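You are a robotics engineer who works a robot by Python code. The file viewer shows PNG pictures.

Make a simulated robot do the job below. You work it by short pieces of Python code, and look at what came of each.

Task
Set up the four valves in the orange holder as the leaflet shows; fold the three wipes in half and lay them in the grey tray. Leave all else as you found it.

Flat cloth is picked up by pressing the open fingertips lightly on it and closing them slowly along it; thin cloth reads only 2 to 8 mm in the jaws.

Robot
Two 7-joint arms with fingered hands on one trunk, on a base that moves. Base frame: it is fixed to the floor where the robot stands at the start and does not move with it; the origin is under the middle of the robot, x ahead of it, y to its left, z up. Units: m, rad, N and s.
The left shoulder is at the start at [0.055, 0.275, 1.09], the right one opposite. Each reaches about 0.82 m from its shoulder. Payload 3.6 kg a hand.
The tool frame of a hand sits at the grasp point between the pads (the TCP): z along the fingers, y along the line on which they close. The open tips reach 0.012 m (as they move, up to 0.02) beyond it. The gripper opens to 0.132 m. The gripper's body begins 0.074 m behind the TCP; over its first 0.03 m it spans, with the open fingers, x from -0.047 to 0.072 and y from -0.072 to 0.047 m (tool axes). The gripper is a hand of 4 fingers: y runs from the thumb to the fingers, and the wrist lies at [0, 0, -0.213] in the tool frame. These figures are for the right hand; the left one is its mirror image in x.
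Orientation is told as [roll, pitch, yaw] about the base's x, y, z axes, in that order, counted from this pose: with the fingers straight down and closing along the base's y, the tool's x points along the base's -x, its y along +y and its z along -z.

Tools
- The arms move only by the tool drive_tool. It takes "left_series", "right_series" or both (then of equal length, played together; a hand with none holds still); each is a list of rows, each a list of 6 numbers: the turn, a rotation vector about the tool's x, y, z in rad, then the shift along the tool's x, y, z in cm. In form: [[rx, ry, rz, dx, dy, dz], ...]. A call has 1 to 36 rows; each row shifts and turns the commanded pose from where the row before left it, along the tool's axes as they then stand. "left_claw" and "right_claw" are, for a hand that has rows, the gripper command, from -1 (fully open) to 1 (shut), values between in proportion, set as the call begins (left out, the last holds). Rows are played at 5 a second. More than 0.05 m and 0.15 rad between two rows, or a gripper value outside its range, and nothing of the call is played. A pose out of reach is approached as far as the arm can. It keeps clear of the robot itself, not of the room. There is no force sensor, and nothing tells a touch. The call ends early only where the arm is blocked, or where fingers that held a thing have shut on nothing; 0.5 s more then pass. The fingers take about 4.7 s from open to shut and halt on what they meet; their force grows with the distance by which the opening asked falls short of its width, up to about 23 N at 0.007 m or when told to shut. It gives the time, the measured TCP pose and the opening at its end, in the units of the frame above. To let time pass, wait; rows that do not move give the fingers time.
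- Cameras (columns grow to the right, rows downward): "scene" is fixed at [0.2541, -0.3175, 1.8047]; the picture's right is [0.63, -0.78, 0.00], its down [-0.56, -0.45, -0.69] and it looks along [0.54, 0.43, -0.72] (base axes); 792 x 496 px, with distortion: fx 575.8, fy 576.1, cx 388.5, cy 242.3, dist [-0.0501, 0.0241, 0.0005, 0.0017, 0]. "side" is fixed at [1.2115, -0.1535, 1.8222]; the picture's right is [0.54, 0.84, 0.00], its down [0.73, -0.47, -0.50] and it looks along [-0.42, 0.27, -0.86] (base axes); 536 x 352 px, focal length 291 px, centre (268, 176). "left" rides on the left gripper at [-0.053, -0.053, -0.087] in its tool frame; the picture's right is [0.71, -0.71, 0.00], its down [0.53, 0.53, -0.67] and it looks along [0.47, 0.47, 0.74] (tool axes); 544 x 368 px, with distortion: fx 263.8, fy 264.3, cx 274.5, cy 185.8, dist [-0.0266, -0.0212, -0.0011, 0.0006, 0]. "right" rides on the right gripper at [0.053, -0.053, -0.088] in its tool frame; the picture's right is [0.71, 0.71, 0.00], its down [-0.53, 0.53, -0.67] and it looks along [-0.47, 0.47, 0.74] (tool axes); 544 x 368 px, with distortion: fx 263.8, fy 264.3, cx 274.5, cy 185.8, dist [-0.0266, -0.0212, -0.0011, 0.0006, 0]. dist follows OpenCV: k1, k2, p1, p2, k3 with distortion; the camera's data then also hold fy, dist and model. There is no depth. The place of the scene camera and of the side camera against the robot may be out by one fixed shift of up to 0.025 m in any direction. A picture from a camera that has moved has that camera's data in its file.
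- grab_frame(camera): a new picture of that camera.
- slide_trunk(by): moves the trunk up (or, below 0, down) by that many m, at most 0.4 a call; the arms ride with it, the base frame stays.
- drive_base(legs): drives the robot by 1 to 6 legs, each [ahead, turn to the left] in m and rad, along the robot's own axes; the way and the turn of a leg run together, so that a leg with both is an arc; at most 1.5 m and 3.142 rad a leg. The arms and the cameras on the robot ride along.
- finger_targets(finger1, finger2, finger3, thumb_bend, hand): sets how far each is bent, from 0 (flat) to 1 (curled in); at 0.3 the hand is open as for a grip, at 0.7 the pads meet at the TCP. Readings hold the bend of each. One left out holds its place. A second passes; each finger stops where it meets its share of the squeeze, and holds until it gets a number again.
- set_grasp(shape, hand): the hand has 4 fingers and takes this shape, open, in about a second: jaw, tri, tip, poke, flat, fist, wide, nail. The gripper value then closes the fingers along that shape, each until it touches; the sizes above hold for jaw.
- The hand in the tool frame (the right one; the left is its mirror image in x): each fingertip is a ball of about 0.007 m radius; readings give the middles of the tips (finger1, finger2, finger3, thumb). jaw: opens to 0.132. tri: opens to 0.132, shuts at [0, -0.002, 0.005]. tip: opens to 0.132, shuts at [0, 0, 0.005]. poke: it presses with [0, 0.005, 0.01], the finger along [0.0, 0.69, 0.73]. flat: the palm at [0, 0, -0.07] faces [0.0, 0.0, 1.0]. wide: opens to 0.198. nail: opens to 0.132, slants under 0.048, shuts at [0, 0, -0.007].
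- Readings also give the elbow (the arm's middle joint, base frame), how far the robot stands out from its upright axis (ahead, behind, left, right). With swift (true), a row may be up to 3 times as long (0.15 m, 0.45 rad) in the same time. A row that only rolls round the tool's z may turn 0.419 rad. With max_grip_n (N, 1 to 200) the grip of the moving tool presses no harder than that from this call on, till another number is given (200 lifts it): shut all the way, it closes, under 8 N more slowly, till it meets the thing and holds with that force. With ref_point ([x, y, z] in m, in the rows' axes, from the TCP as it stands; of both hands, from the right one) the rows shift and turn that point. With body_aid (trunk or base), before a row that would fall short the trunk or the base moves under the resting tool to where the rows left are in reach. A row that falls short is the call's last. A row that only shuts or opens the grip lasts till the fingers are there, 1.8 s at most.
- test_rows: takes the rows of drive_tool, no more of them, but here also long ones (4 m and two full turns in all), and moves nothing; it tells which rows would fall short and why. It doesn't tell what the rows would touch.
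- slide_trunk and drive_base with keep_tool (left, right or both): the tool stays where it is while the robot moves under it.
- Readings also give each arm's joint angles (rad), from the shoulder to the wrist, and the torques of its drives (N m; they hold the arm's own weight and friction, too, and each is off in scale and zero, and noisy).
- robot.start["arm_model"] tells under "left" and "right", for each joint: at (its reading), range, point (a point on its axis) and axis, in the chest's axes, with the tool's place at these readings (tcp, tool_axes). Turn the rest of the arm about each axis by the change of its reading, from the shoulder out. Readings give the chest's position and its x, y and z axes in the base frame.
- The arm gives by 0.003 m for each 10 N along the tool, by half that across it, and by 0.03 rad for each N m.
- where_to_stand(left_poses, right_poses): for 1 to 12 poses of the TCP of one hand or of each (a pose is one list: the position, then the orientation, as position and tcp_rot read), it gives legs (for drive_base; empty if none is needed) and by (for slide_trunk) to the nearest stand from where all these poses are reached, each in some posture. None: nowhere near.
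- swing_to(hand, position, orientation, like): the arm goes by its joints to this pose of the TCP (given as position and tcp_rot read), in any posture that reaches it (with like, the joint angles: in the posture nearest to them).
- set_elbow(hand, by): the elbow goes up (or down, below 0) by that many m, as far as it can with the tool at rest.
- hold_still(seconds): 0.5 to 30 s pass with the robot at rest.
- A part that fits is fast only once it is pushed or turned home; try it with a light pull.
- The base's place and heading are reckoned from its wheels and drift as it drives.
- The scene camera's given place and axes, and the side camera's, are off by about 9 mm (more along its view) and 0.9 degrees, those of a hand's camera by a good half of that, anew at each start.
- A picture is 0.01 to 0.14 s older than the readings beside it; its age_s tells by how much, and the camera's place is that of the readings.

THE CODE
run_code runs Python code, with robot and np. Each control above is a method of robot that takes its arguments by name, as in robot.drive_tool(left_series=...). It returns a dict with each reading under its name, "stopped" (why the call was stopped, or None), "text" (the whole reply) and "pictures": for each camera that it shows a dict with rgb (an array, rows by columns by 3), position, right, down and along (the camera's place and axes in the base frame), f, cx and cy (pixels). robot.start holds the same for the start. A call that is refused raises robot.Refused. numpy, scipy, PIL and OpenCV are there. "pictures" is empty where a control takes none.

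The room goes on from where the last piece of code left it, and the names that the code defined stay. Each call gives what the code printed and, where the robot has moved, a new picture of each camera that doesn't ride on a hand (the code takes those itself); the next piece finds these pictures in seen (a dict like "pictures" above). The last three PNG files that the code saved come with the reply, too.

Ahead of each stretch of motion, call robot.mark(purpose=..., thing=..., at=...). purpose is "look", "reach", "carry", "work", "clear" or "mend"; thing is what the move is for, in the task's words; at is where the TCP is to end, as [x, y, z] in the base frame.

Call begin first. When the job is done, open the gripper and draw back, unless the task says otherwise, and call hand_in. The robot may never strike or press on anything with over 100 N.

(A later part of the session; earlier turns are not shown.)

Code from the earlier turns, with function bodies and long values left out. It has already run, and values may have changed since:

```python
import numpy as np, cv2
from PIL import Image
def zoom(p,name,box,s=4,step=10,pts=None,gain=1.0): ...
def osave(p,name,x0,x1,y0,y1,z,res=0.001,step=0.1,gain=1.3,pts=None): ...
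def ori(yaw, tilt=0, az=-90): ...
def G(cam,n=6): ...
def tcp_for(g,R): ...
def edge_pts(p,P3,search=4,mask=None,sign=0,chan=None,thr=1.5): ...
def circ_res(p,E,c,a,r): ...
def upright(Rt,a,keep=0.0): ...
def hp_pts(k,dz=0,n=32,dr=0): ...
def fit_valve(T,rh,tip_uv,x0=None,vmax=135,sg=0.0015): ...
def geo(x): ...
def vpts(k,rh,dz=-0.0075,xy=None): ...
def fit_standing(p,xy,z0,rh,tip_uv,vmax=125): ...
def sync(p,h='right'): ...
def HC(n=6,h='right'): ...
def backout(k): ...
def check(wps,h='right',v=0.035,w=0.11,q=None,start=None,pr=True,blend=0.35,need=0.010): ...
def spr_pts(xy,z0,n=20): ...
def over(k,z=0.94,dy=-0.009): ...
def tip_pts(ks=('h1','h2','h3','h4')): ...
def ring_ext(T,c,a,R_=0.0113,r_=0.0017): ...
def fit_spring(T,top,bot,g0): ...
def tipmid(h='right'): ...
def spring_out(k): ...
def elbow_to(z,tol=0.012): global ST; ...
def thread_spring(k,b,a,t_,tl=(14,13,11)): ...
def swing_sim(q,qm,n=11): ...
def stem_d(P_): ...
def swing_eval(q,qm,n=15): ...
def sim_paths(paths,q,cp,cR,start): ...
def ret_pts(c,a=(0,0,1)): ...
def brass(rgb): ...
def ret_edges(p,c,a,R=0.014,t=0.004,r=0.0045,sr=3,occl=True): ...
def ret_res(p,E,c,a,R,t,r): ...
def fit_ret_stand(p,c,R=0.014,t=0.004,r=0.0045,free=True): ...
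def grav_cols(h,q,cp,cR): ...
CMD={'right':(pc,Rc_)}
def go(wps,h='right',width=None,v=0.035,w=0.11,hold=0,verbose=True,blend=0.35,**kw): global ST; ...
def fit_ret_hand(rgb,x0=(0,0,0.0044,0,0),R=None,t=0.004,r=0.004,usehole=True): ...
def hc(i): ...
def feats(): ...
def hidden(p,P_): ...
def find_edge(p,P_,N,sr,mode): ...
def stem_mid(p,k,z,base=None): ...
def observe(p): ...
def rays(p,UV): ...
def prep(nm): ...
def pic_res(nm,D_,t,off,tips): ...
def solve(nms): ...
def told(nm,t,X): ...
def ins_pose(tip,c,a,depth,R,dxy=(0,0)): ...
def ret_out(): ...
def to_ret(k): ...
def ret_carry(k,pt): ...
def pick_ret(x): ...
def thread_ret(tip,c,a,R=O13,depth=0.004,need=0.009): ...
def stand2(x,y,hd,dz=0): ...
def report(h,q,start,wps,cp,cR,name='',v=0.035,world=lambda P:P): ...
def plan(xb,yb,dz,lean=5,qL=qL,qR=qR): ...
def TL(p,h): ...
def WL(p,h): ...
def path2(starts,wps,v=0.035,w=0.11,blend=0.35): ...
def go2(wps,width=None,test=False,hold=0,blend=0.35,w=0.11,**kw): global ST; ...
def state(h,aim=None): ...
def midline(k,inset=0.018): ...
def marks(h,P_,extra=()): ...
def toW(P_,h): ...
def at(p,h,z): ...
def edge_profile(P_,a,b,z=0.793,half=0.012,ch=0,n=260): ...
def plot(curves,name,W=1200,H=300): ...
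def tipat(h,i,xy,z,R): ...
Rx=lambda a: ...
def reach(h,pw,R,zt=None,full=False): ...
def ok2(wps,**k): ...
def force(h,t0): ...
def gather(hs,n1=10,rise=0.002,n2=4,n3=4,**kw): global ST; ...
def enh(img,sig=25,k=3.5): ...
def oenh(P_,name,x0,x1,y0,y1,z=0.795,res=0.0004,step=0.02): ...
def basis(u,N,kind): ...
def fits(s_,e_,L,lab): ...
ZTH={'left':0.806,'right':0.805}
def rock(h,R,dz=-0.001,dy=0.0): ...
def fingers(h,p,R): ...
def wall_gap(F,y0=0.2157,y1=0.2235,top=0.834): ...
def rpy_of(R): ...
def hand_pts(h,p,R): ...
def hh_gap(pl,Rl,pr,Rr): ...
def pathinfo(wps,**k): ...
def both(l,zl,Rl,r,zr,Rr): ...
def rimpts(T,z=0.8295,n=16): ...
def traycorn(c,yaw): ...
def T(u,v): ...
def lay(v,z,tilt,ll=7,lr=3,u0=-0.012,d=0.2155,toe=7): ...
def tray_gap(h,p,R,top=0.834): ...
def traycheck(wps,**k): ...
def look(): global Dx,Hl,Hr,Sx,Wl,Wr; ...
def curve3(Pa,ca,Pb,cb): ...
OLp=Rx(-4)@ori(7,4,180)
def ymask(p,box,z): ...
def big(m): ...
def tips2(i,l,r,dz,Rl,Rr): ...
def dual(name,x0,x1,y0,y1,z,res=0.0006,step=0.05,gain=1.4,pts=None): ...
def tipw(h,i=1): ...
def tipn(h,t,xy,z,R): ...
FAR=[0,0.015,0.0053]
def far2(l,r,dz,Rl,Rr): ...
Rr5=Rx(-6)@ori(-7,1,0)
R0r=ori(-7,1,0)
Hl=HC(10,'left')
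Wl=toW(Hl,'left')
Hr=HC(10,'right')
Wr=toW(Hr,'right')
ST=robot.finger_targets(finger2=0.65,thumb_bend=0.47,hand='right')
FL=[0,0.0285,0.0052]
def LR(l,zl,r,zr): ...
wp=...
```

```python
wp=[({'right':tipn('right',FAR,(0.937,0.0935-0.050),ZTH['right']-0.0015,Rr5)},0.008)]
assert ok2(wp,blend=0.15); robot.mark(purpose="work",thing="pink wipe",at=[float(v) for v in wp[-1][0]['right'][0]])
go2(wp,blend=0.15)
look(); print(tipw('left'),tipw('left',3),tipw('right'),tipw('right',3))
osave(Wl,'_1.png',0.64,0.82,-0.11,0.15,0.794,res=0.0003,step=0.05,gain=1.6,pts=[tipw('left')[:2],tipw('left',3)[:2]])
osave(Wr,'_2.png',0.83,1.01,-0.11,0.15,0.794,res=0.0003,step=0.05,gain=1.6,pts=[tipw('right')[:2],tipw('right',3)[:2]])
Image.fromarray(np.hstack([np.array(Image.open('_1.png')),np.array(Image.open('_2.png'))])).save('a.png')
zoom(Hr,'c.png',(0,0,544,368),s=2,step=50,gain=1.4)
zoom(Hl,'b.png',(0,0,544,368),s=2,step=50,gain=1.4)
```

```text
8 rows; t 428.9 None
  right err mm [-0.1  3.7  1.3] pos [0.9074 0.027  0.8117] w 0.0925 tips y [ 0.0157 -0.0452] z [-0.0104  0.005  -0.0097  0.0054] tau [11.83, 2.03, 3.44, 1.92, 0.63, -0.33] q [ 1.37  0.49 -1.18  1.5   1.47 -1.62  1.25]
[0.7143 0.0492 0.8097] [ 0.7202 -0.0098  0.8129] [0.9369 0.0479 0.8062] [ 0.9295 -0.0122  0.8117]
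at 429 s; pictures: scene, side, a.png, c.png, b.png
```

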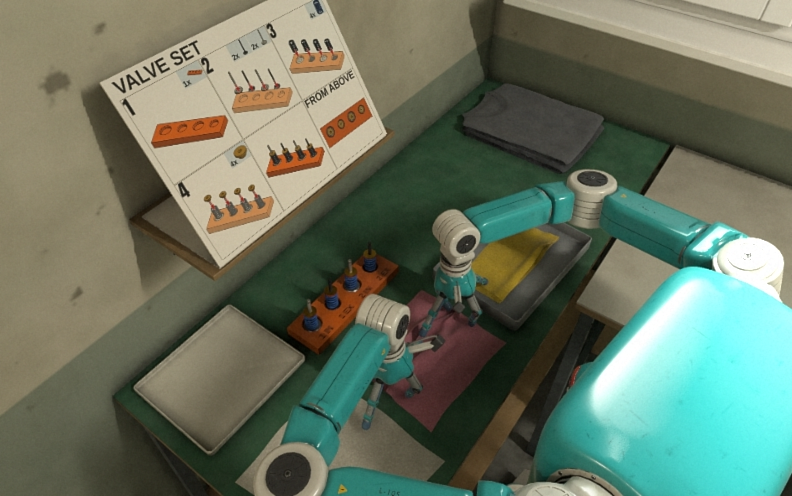

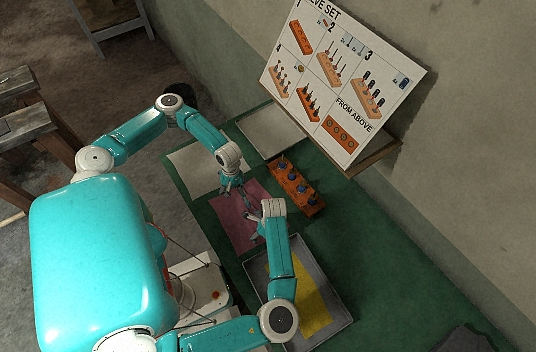

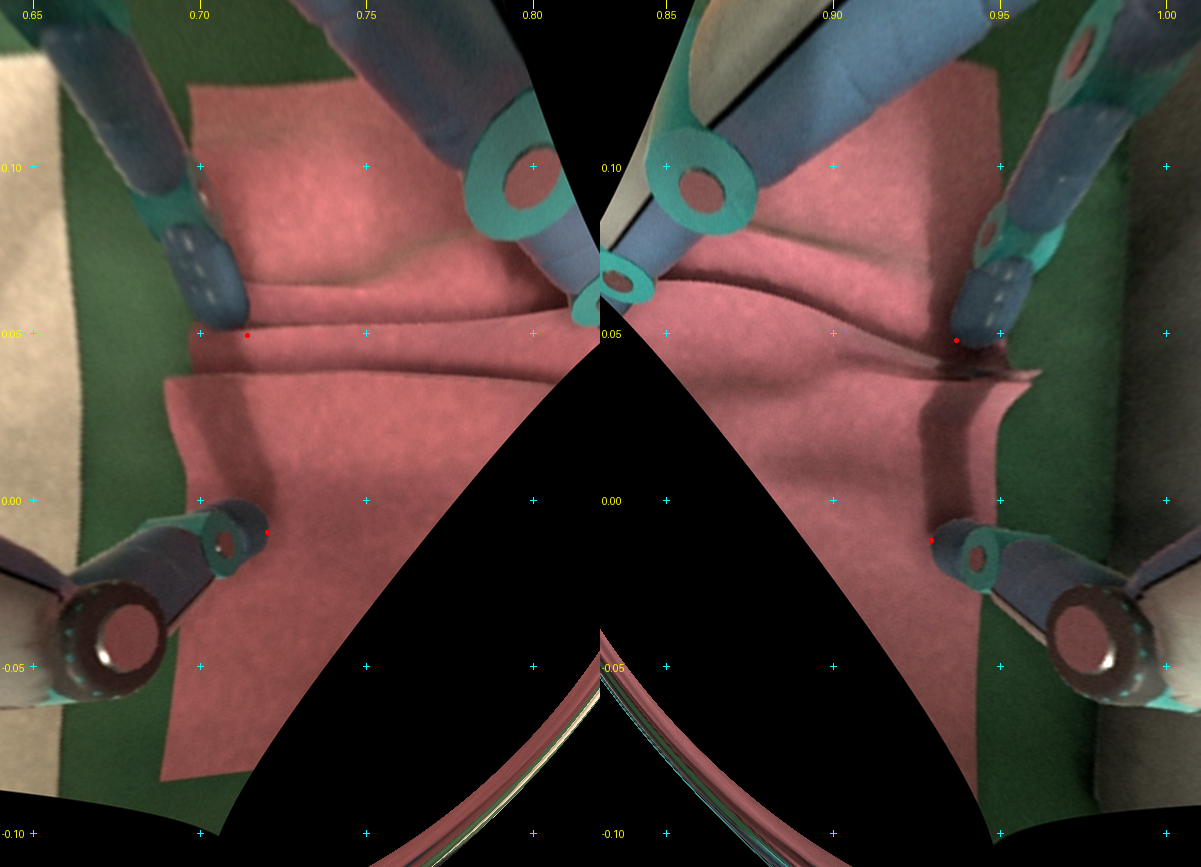

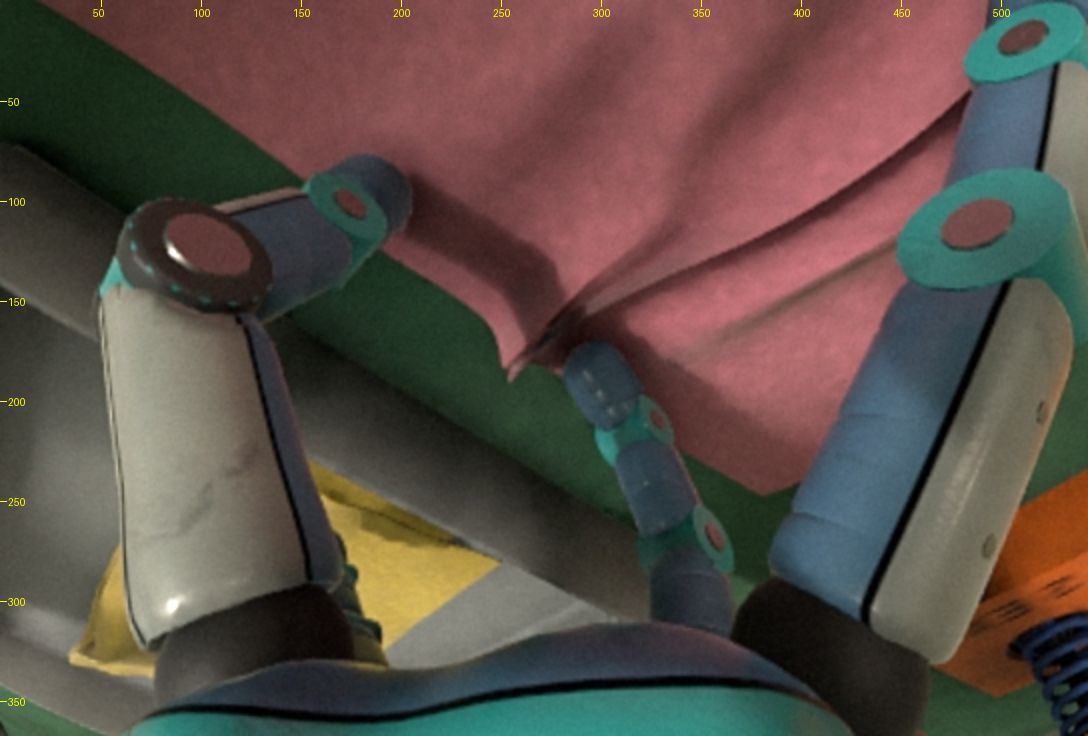

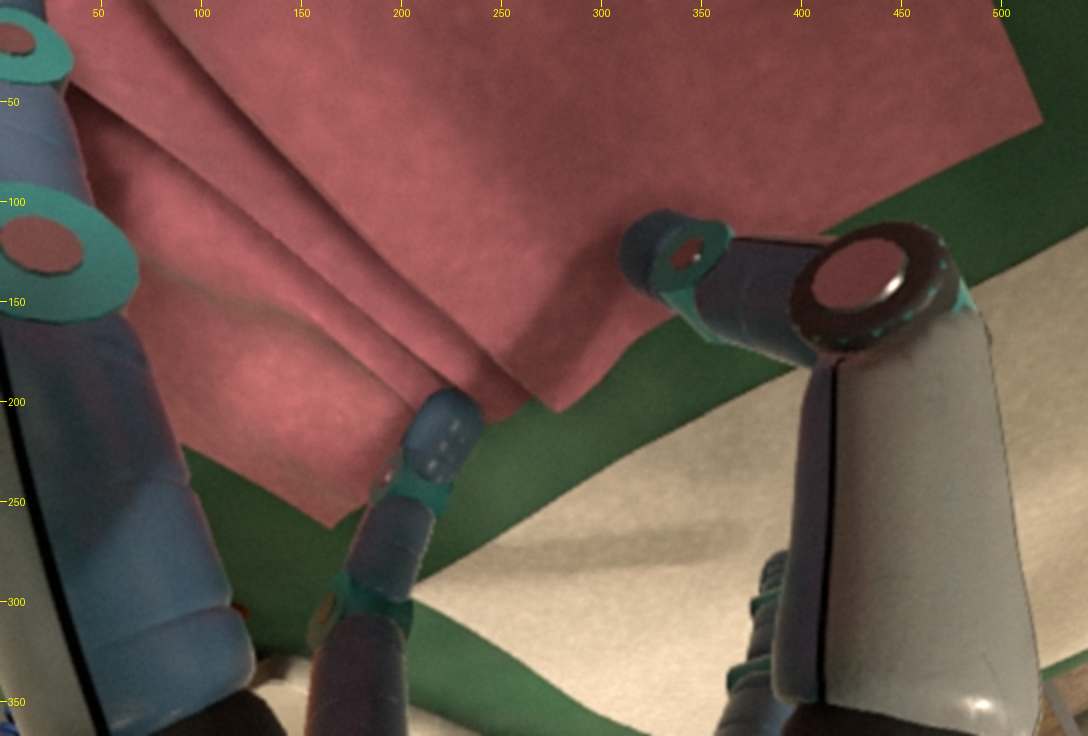

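```python
Rr2=Rx(-2.5)@ori(-7,1,0)
wp=[({'right':tipn('right',FAR,(0.9375,0.0465),ZTH['right']+0.003,Rr5)},0.004),({'right':tipn('right',FAR,(0.937,0.040),ZTH['right']+0.0025,Rr2)},0.004)]
assert ok2(wp,blend=0.1); robot.mark(purpose="work",thing="pink wipe",at=[float(v) for v in wp[-1][0]['right'][0]])
go2(wp,blend=0.1); print(tipw('right'),tipw('right',3))
Hr0=HC(4,'right')
ST=robot.finger_targets(finger2=0.74,thumb_bend=0.74,hand='right'); state('right'); print(tipw('right'),tipw('right',3))
look()
zoom(Hr0,'a.png',(170,70,380,230),s=4,step=10,gain=1.7)
zoom(Hr,'c.png',(0,0,544,368),s=2,step=50,gain=1.4)
zoom(Hr,'b.png',(200,100,380,240),s=6,step=10,gain=1.8,pts=marks('right',Hr))
```

```text
4 rows; t 430.0 None
  right err mm [-0.7  2.3 -1.1] pos [0.9069 0.0218 0.8124] w 0.0925 tips y [ 0.0152 -0.0452] z [-0.0104  0.0049 -0.0097  0.0054] tau [13.69, 2.99, 4.89, 1.24, 0.13, -0.01] q [ 1.37  0.51 -1.18  1.57  1.43 -1.61  1.31]
[0.937  0.0424 0.8078] [ 0.929  -0.0174  0.8102]
  right err mm [-0.5  2.5 -0.9] pos [0.9071 0.022  0.8126] w 0.083 tips y [ 0.0026 -0.0087] z [-0.0104  0.0024 -0.0097  0.0065] tau [13.56, 2.34, 4.92, 1.52, 0.06, -0.01] q [ 1.37  0.51 -1.18  1.57  1.43 -1.61  1.3 ]
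[0.9344 0.0304 0.8111] [0.9333 0.019  0.8076]
at 432 s; pictures: scene, side, a.png, c.png, b.png
```

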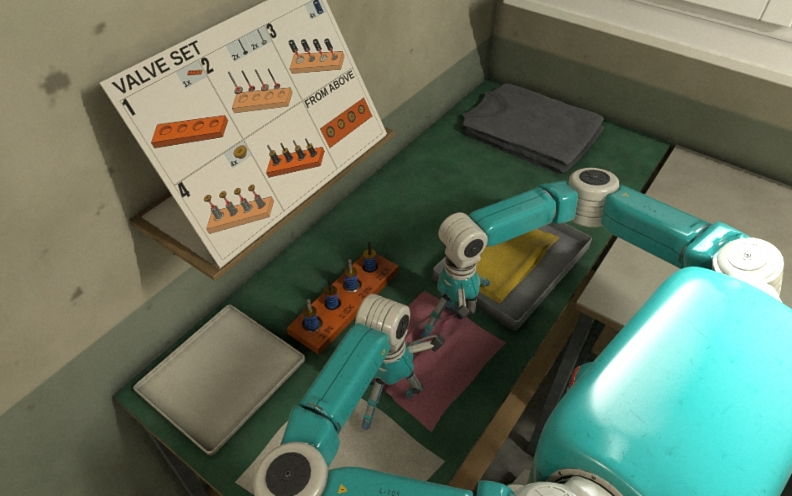

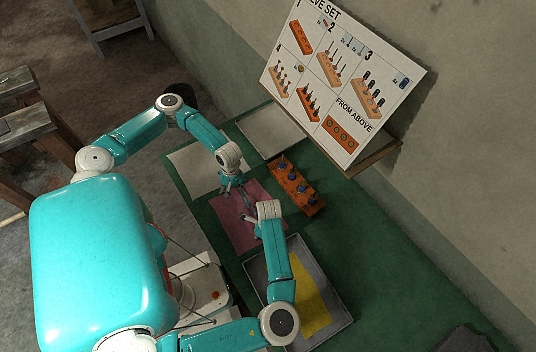

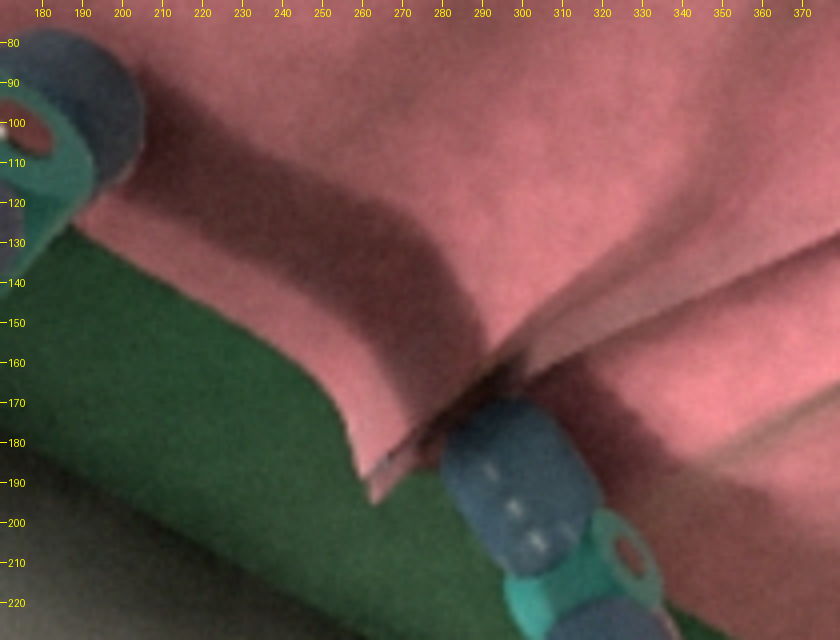

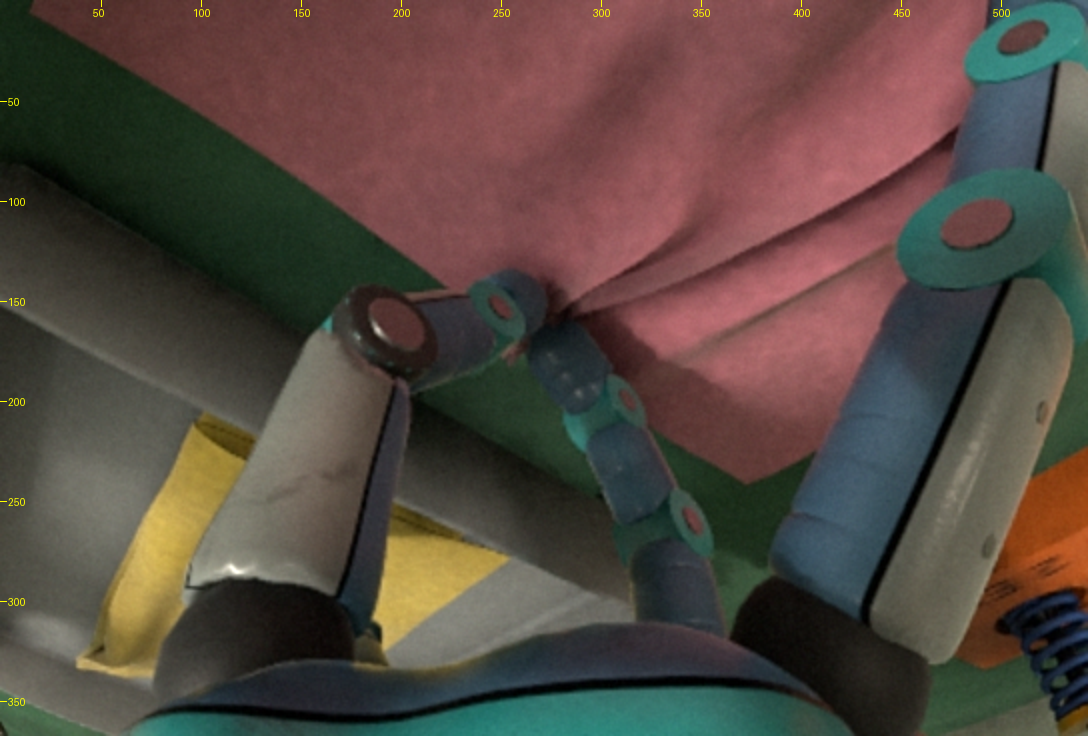

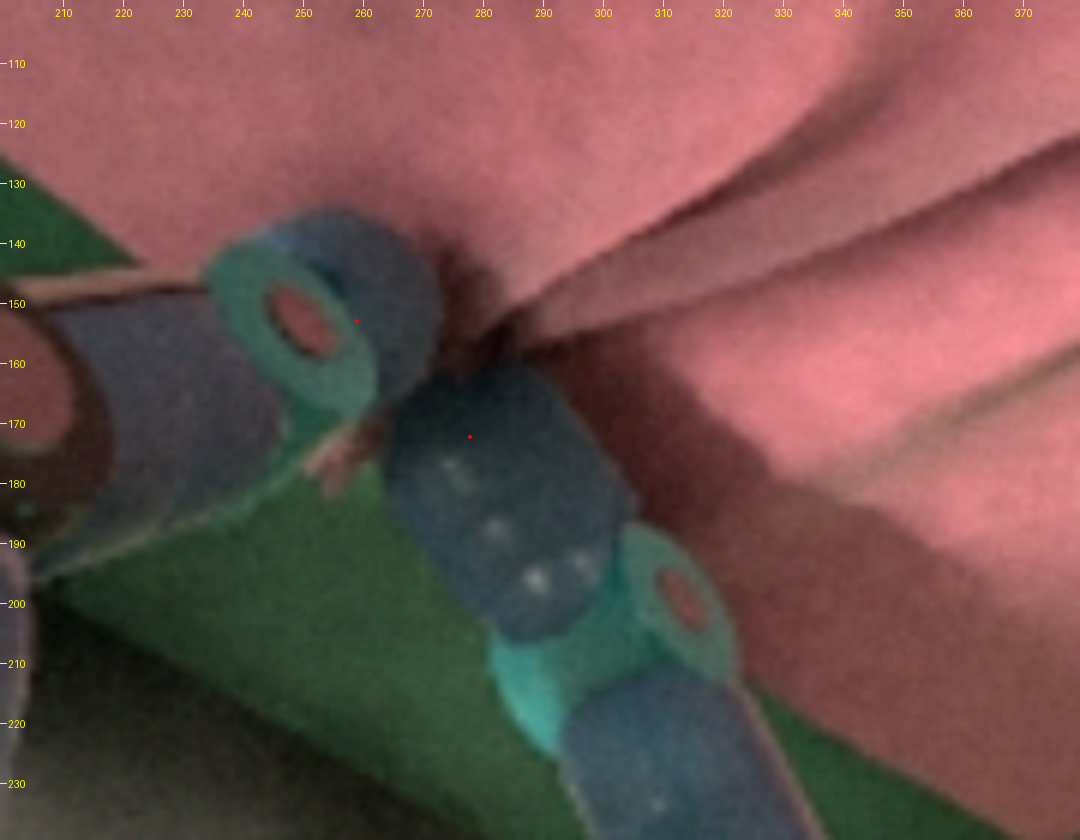

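```python
robot.mark(purpose="mend",thing="pink wipe",at=[float(v) for v in at((0.715,0.01,0.8),'left',0.812)])
wp=[({'left':(CMD['left'][0]+[0,0,0.008],OLp),'right':(CMD['right'][0]+[0,0,0.014],Rr2)},0.006)]
assert ok2(wp,blend=0.15); go2(wp,blend=0.15)
ST=robot.finger_targets(finger2=0.70,thumb_bend=0.42,hand='left'); print(ST['left_fingertips'])
look()
osave(Wl,'a.png',0.64,0.82,-0.11,0.15,0.794,res=0.0003,step=0.05,gain=1.6,pts=[tipw('left')[:2],tipw('left',3)[:2]])
zoom(Hr,'c.png',(0,0,544,368),s=2,step=50,gain=1.4)
zoom(Hr,'b.png',(200,100,380,240),s=6,step=10,gain=1.8,pts=marks('right',Hr))
```

```text
3 rows; t 432.8 None
  left err mm [ 0.5 -1.   0.1] pos [0.6868 0.0141 0.8255] w 0.086 tips y [ 0.03   -0.0294] z [-0.0092  0.0039 -0.0091  0.0052] tau [13.88, 4.38, 6.48, 1.66, -0.29, 0.2] q [ 1.25  0.88 -1.12  1.92 -1.63  1.55 -1.63]
  right err mm [-0.1  2.5 -0.8] pos [0.9075 0.022  0.8267] w 0.083 tips y [ 0.0043 -0.0087] z [-0.0104  0.0032 -0.0097  0.0065] tau [13.18, 3.22, 4.98, 2.08, 0.07, 0.04] q [ 1.39  0.52 -1.16  1.58  1.45 -1.63  1.31]
[[-0.096, -0.0003, -0.0092], [0.0001, 0.0097, 0.0055], [0.0949, -0.0003, -0.0091], [0.0, -0.051, 0.0066]]
at 434 s; pictures: scene, side, a.png, c.png, b.png
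```

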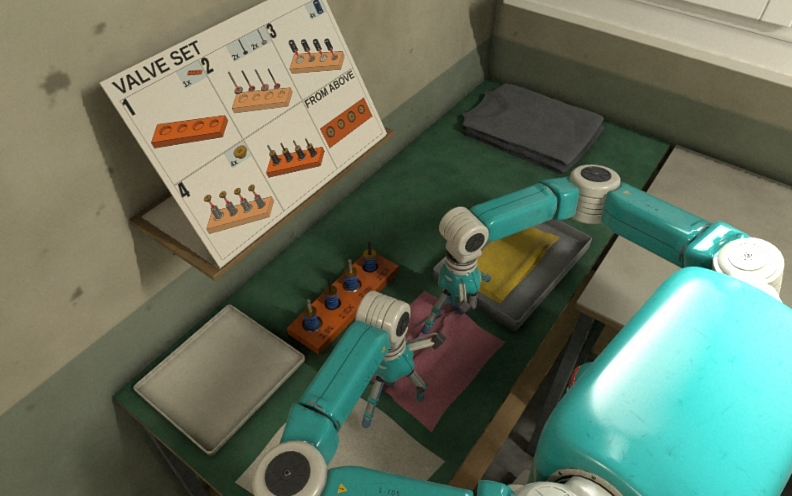

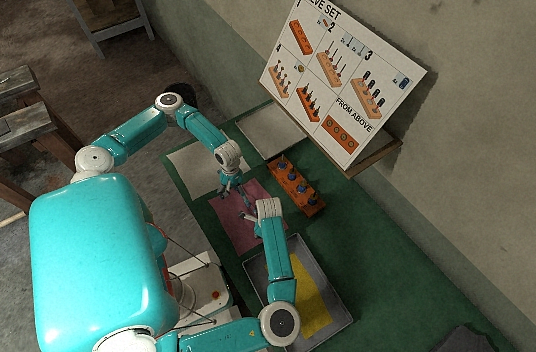

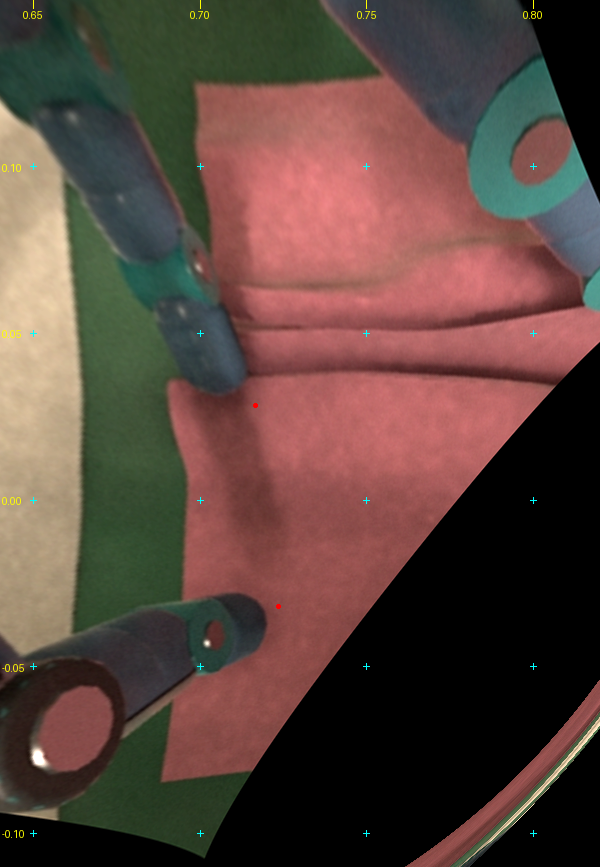

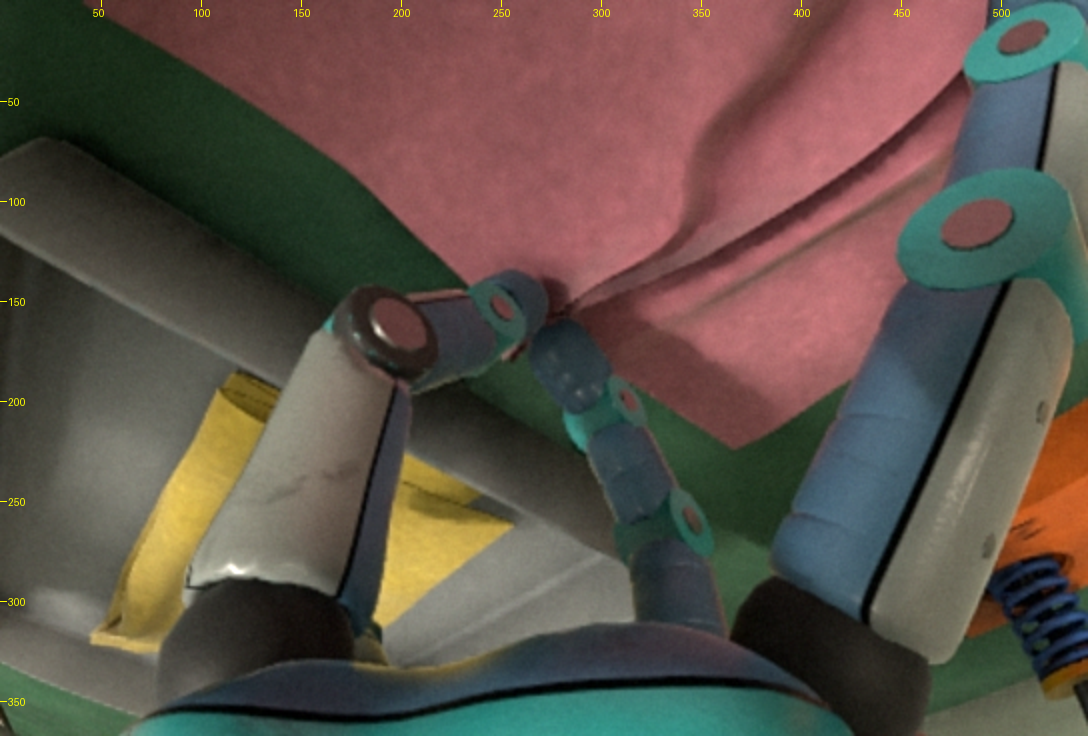

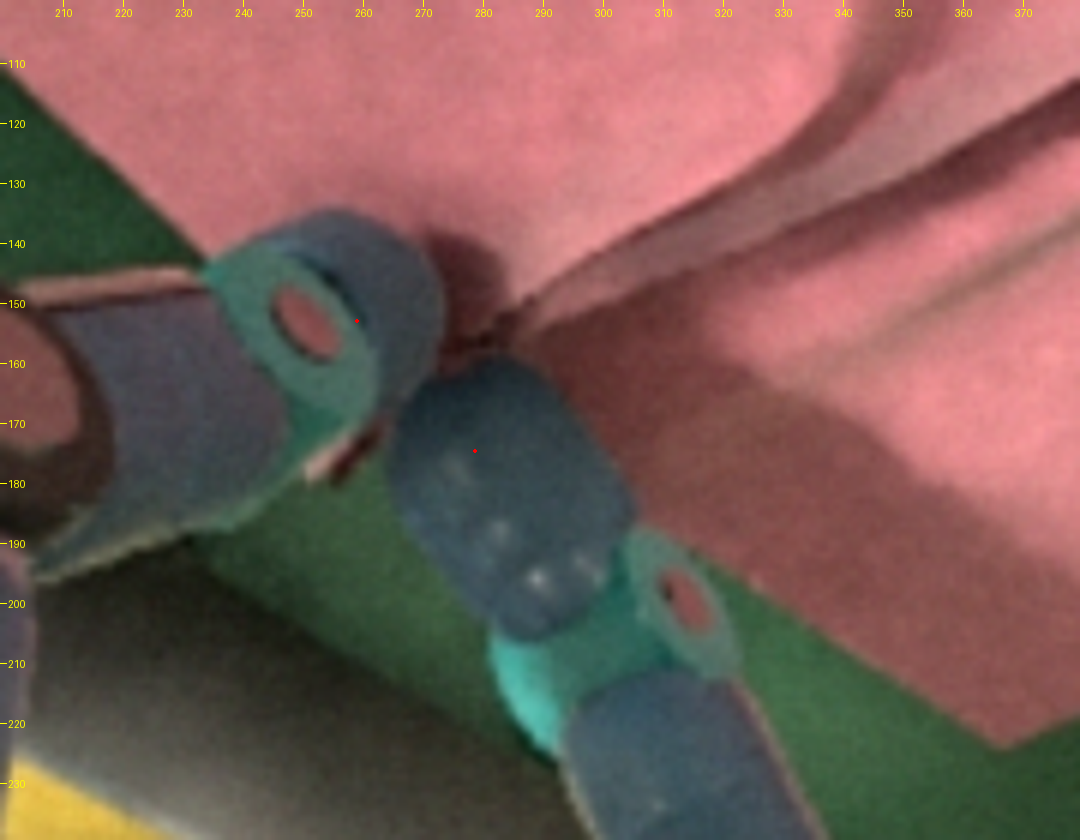

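```python
TH=[0,-0.051,0.006]
Rl5=Rx(5)@ori(5,4,180)
wp=[({'left':tipn('left',TH,(0.712,0.003),ZTH['left']+0.014,Rl5)},0.02),
    ({'left':tipn('left',TH,(0.712,0.003),ZTH['left']-0.0022,Rl5)},0.006),
    ({'left':tipn('left',TH,(0.713,-0.062),ZTH['left']-0.0022,Rl5)},0.009)]
P=path2({'left':CMD['left']},wp,blend=0.1); print([hh_gap(*x,*CMD['right']) for x in P['left']])
p,R=wp[-1][0]['left']; print(np.round((p+np.array(ST['left_fingertips'])@R.T)[:,2],4))
assert ok2(wp,blend=0.1); go2(wp,blend=0.1)
look(); print(tipw('left'),tipw('left',3))
osave(Wl,'c.png',0.64,0.82,-0.16,0.15,0.794,res=0.00035,step=0.05,gain=1.6,pts=[tipw('left')[:2],tipw('left',3)[:2]])
dual('a.png',0.65,1.0,-0.17,0.2,0.794)
zoom(Hl,'b.png',(0,0,544,368),s=2,step=50,gain=1.4)
```

```text
[0.015, 0.025, 0.028, 0.028, 0.028, 0.025, 0.023, 0.023, 0.024, 0.028, 0.032, 0.038, 0.041]
[0.8304 0.8092 0.8156 0.8032]
13 rows; t 437.4 None
  left err mm [0.5 0.  1.1] pos [ 0.6788 -0.0169  0.815 ] w 0.0936 tips y [ 0.0069 -0.0497] z [-0.0092  0.0049 -0.0091  0.0059] tau [10.21, 2.46, 4.55, 2.22, 0.1, 0.51] q [ 1.21  0.93 -1.16  2.17 -1.83  1.52 -1.48]
[ 0.7093 -0.0045  0.8091] [ 0.7129 -0.0607  0.8037]
at 437 s; pictures: scene, side, c.png, a.png, b.png
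```

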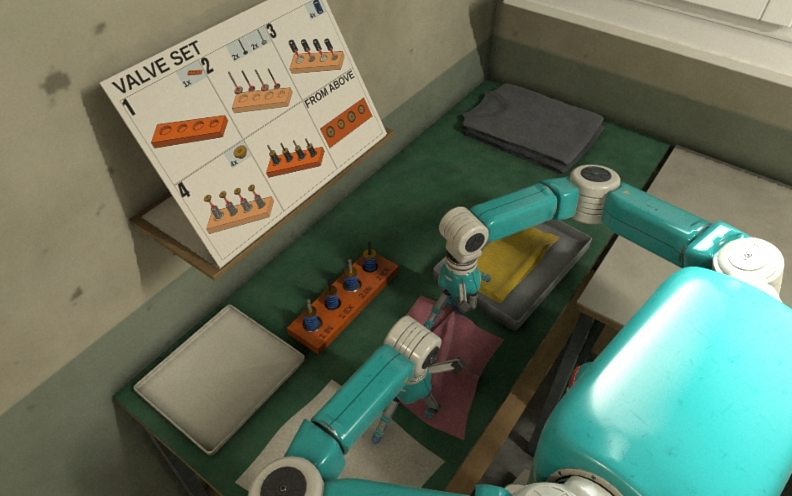

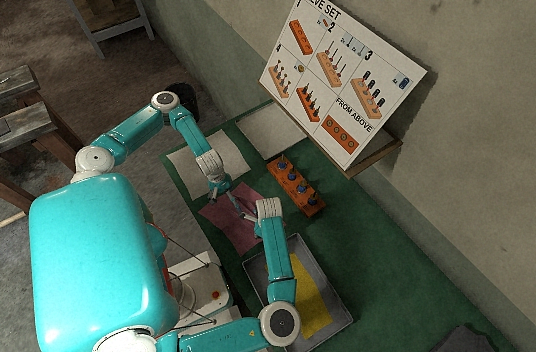

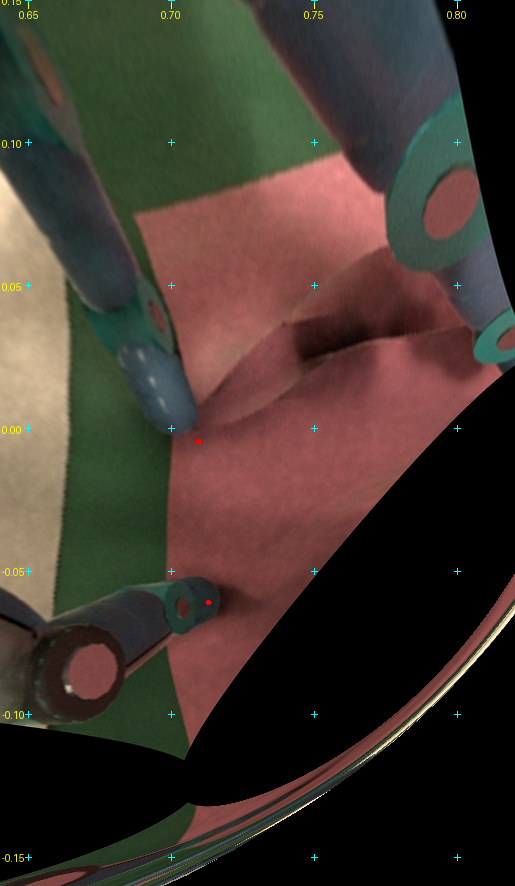

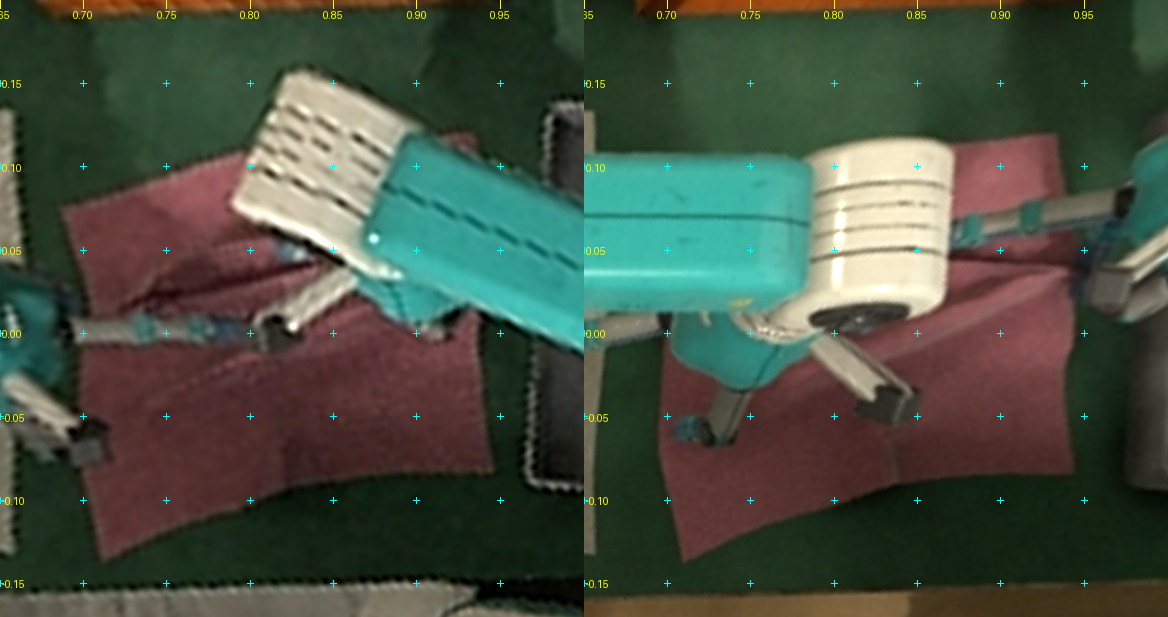

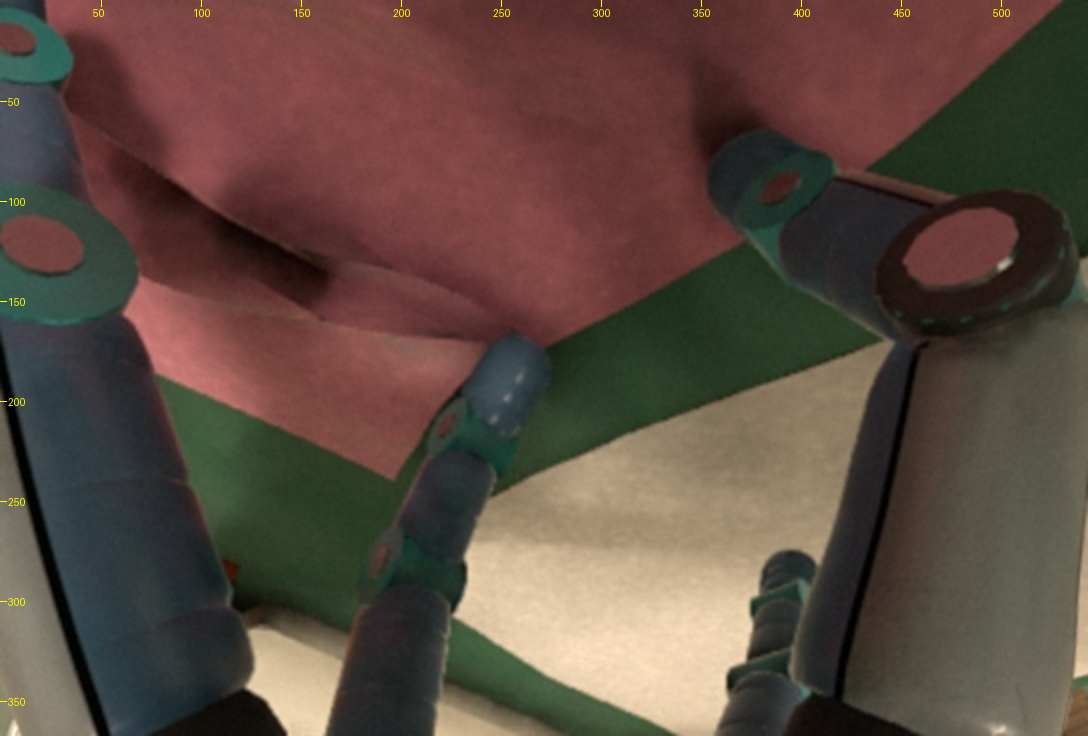

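```python
Rl0=ori(10,4,180)
wp=[({'left':(CMD['left'][0]+[0,0,0.014],Rl5)},0.007),({'left':(at((0.722,0.0,0.8),'left',0.842),Rl0)},0.012)]
assert ok2(wp,blend=0.15); go2(wp,blend=0.15)
look(); print(tipw('left'),tipw('left',3))
osave(Wl,'c.png',0.66,0.86,-0.12,0.13,0.794,res=0.0003,step=0.05,gain=1.6,pts=[tipw('left')[:2],tipw('left',3)[:2]])
dual('a.png',0.65,1.0,-0.17,0.2,0.794)
zoom(Hl,'b.png',(0,0,544,368),s=2,step=50,gain=1.6)
```

```text
5 rows; t 438.8 None
  left err mm [ 0.7 -1.2  0.6] pos [ 0.6923 -0.0062  0.8426] w 0.095 tips y [ 0.0069 -0.0513] z [-0.0092  0.0049 -0.0091  0.0062] tau [13.26, 3.32, 6.54, 0.89, -0.27, 0.12] q [ 1.27  0.89 -1.1   2.05 -1.67  1.56 -1.46]
[0.7224 0.0056 0.836 ] [ 0.7318 -0.0518  0.8356]
at 439 s; pictures: scene, side, c.png, a.png, b.png
```

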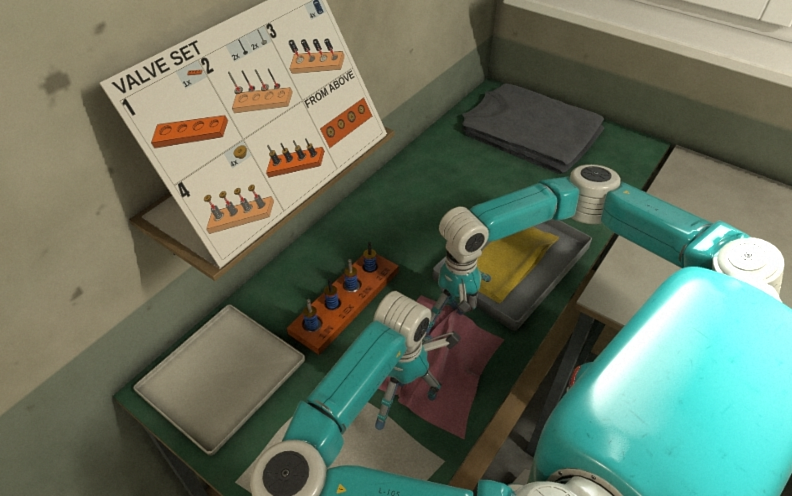

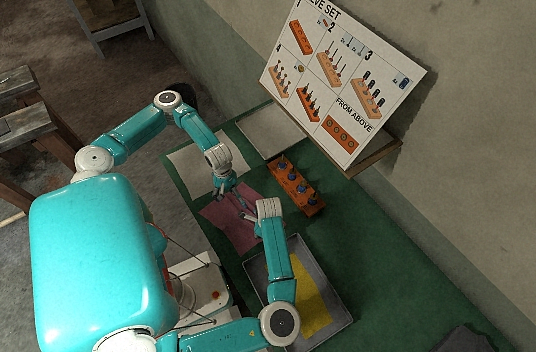

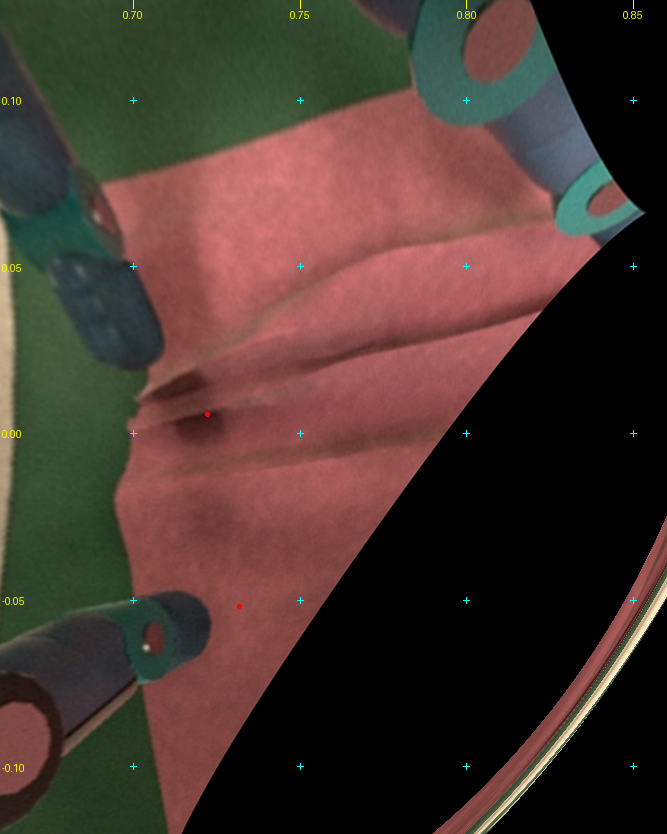

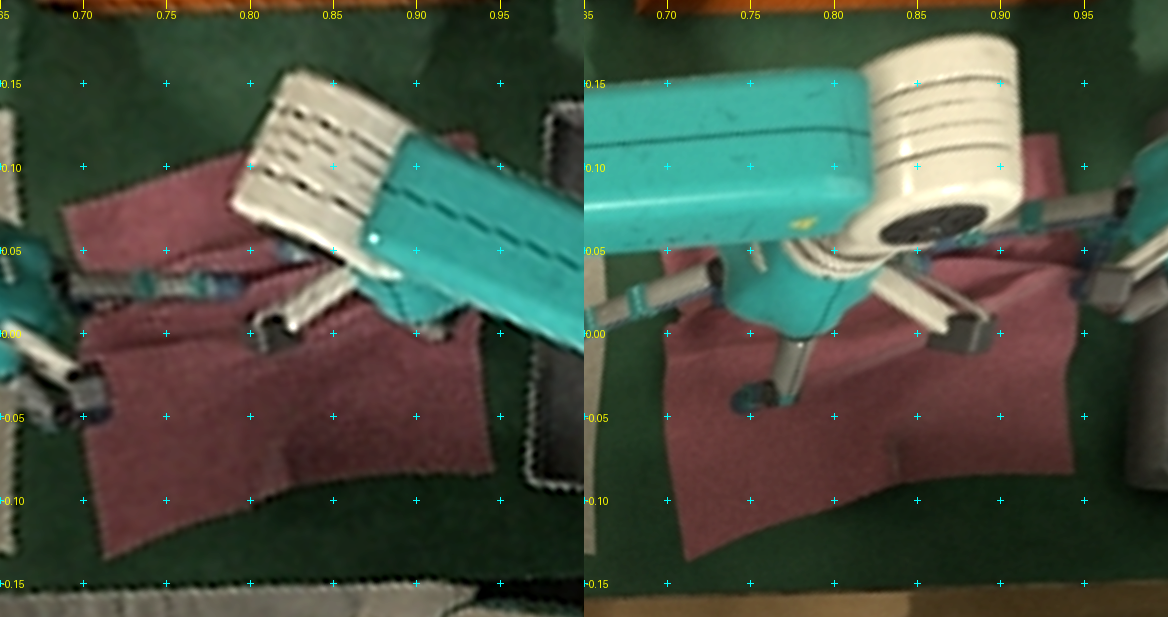

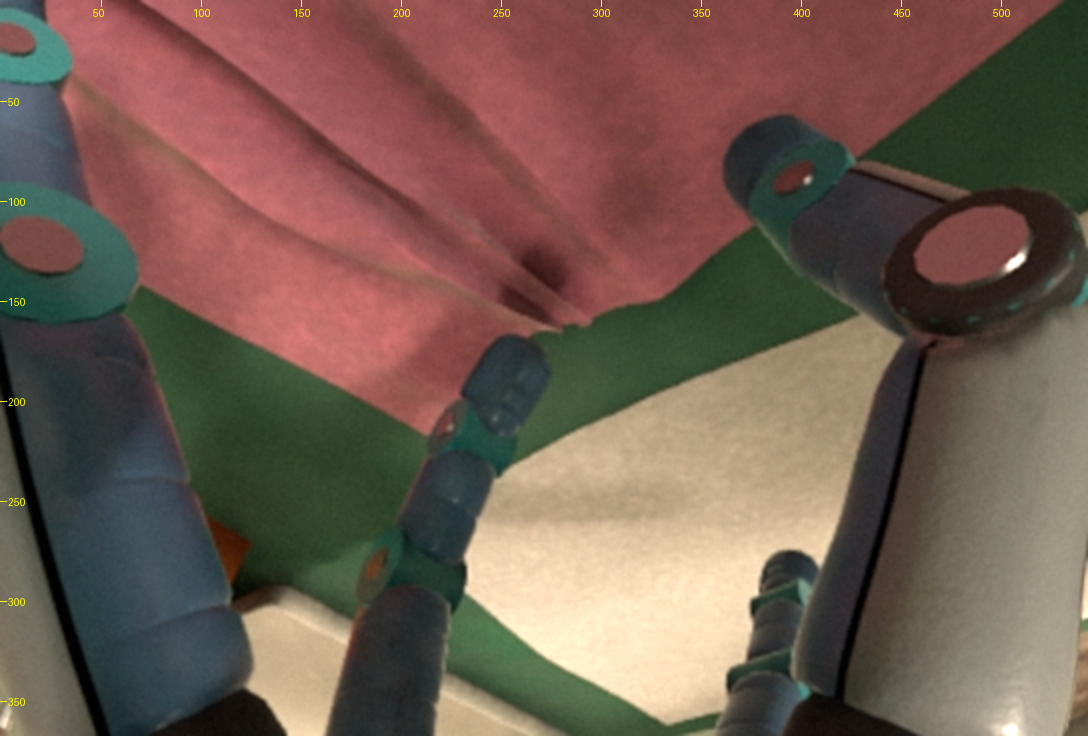

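```python
FL2=[0,0.008,0.005]
Rl12=Rx(-12)@ori(7,4,180)
wp=[({'left':tipn('left',FL2,(0.708,0.058),ZTH['left']+0.015,Rl12)},0.025),
    ({'left':tipn('left',FL2,(0.708,0.060),ZTH['left']-0.0025,Rl12)},0.006),
    ({'left':tipn('left',FL2,(0.706,0.138),ZTH['left']-0.0025,Rl12)},0.010)]
P=path2({'left':CMD['left']},wp,blend=0.1); print([hh_gap(*x,*CMD['right']) for x in P['left']])
p,R=wp[-1][0]['left']; print(np.round((p+np.array(ST['left_fingertips'])@R.T)[:,2],4))
F=fingers('left',WL(p,'left'),R); print({k:np.round(v[0].max(0),3) for k,v in F.items()})
assert ok2(wp,blend=0.1)
robot.mark(purpose="mend",thing="pink wipe",at=[float(v) for v in p])
go2(wp,blend=0.1)
look(); print(tipw('left'),tipw('left',3))
osave(Wl,'c.png',0.64,0.84,-0.08,0.2,0.794,res=0.00035,step=0.05,gain=1.6,pts=[tipw('left')[:2],tipw('left',3)[:2]])
dual('a.png',0.65,1.0,-0.17,0.2,0.794)
zoom(Hl,'b.png',(0,0,544,368),s=2,step=50,gain=1.4)
```

```text
[0.014, 0.02, 0.031, 0.032, 0.034, 0.037, 0.044, 0.052, 0.06, 0.069, 0.073, 0.077, 0.082, 0.085]
[0.8232 0.8039 0.815  0.8151]
{'inner': array([0.801, 0.152, 0.883]), 'far': array([0.706, 0.184, 0.874]), 'outer': array([0.664, 0.142, 0.88 ]), 'thumb': array([0.713, 0.11 , 0.89 ]), 'cam': array([0.766, 0.102, 0.917])}
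14 rows; t 442.0 None
  left err mm [ 0.6 -1.   0.6] pos [0.6757 0.1252 0.8107] w 0.095 tips y [ 0.0046 -0.0513] z [-0.0092  0.0037 -0.0091  0.0062] tau [16.47, 3.9, 6.45, 1.07, -0.3, 0.26] q [ 1.32  0.69 -1.13  1.23 -1.53  1.62 -2.11]
[0.7068 0.134  0.8045] [0.7135 0.0792 0.8142]
at 442 s; pictures: scene, side, c.png, a.png, b.png
```

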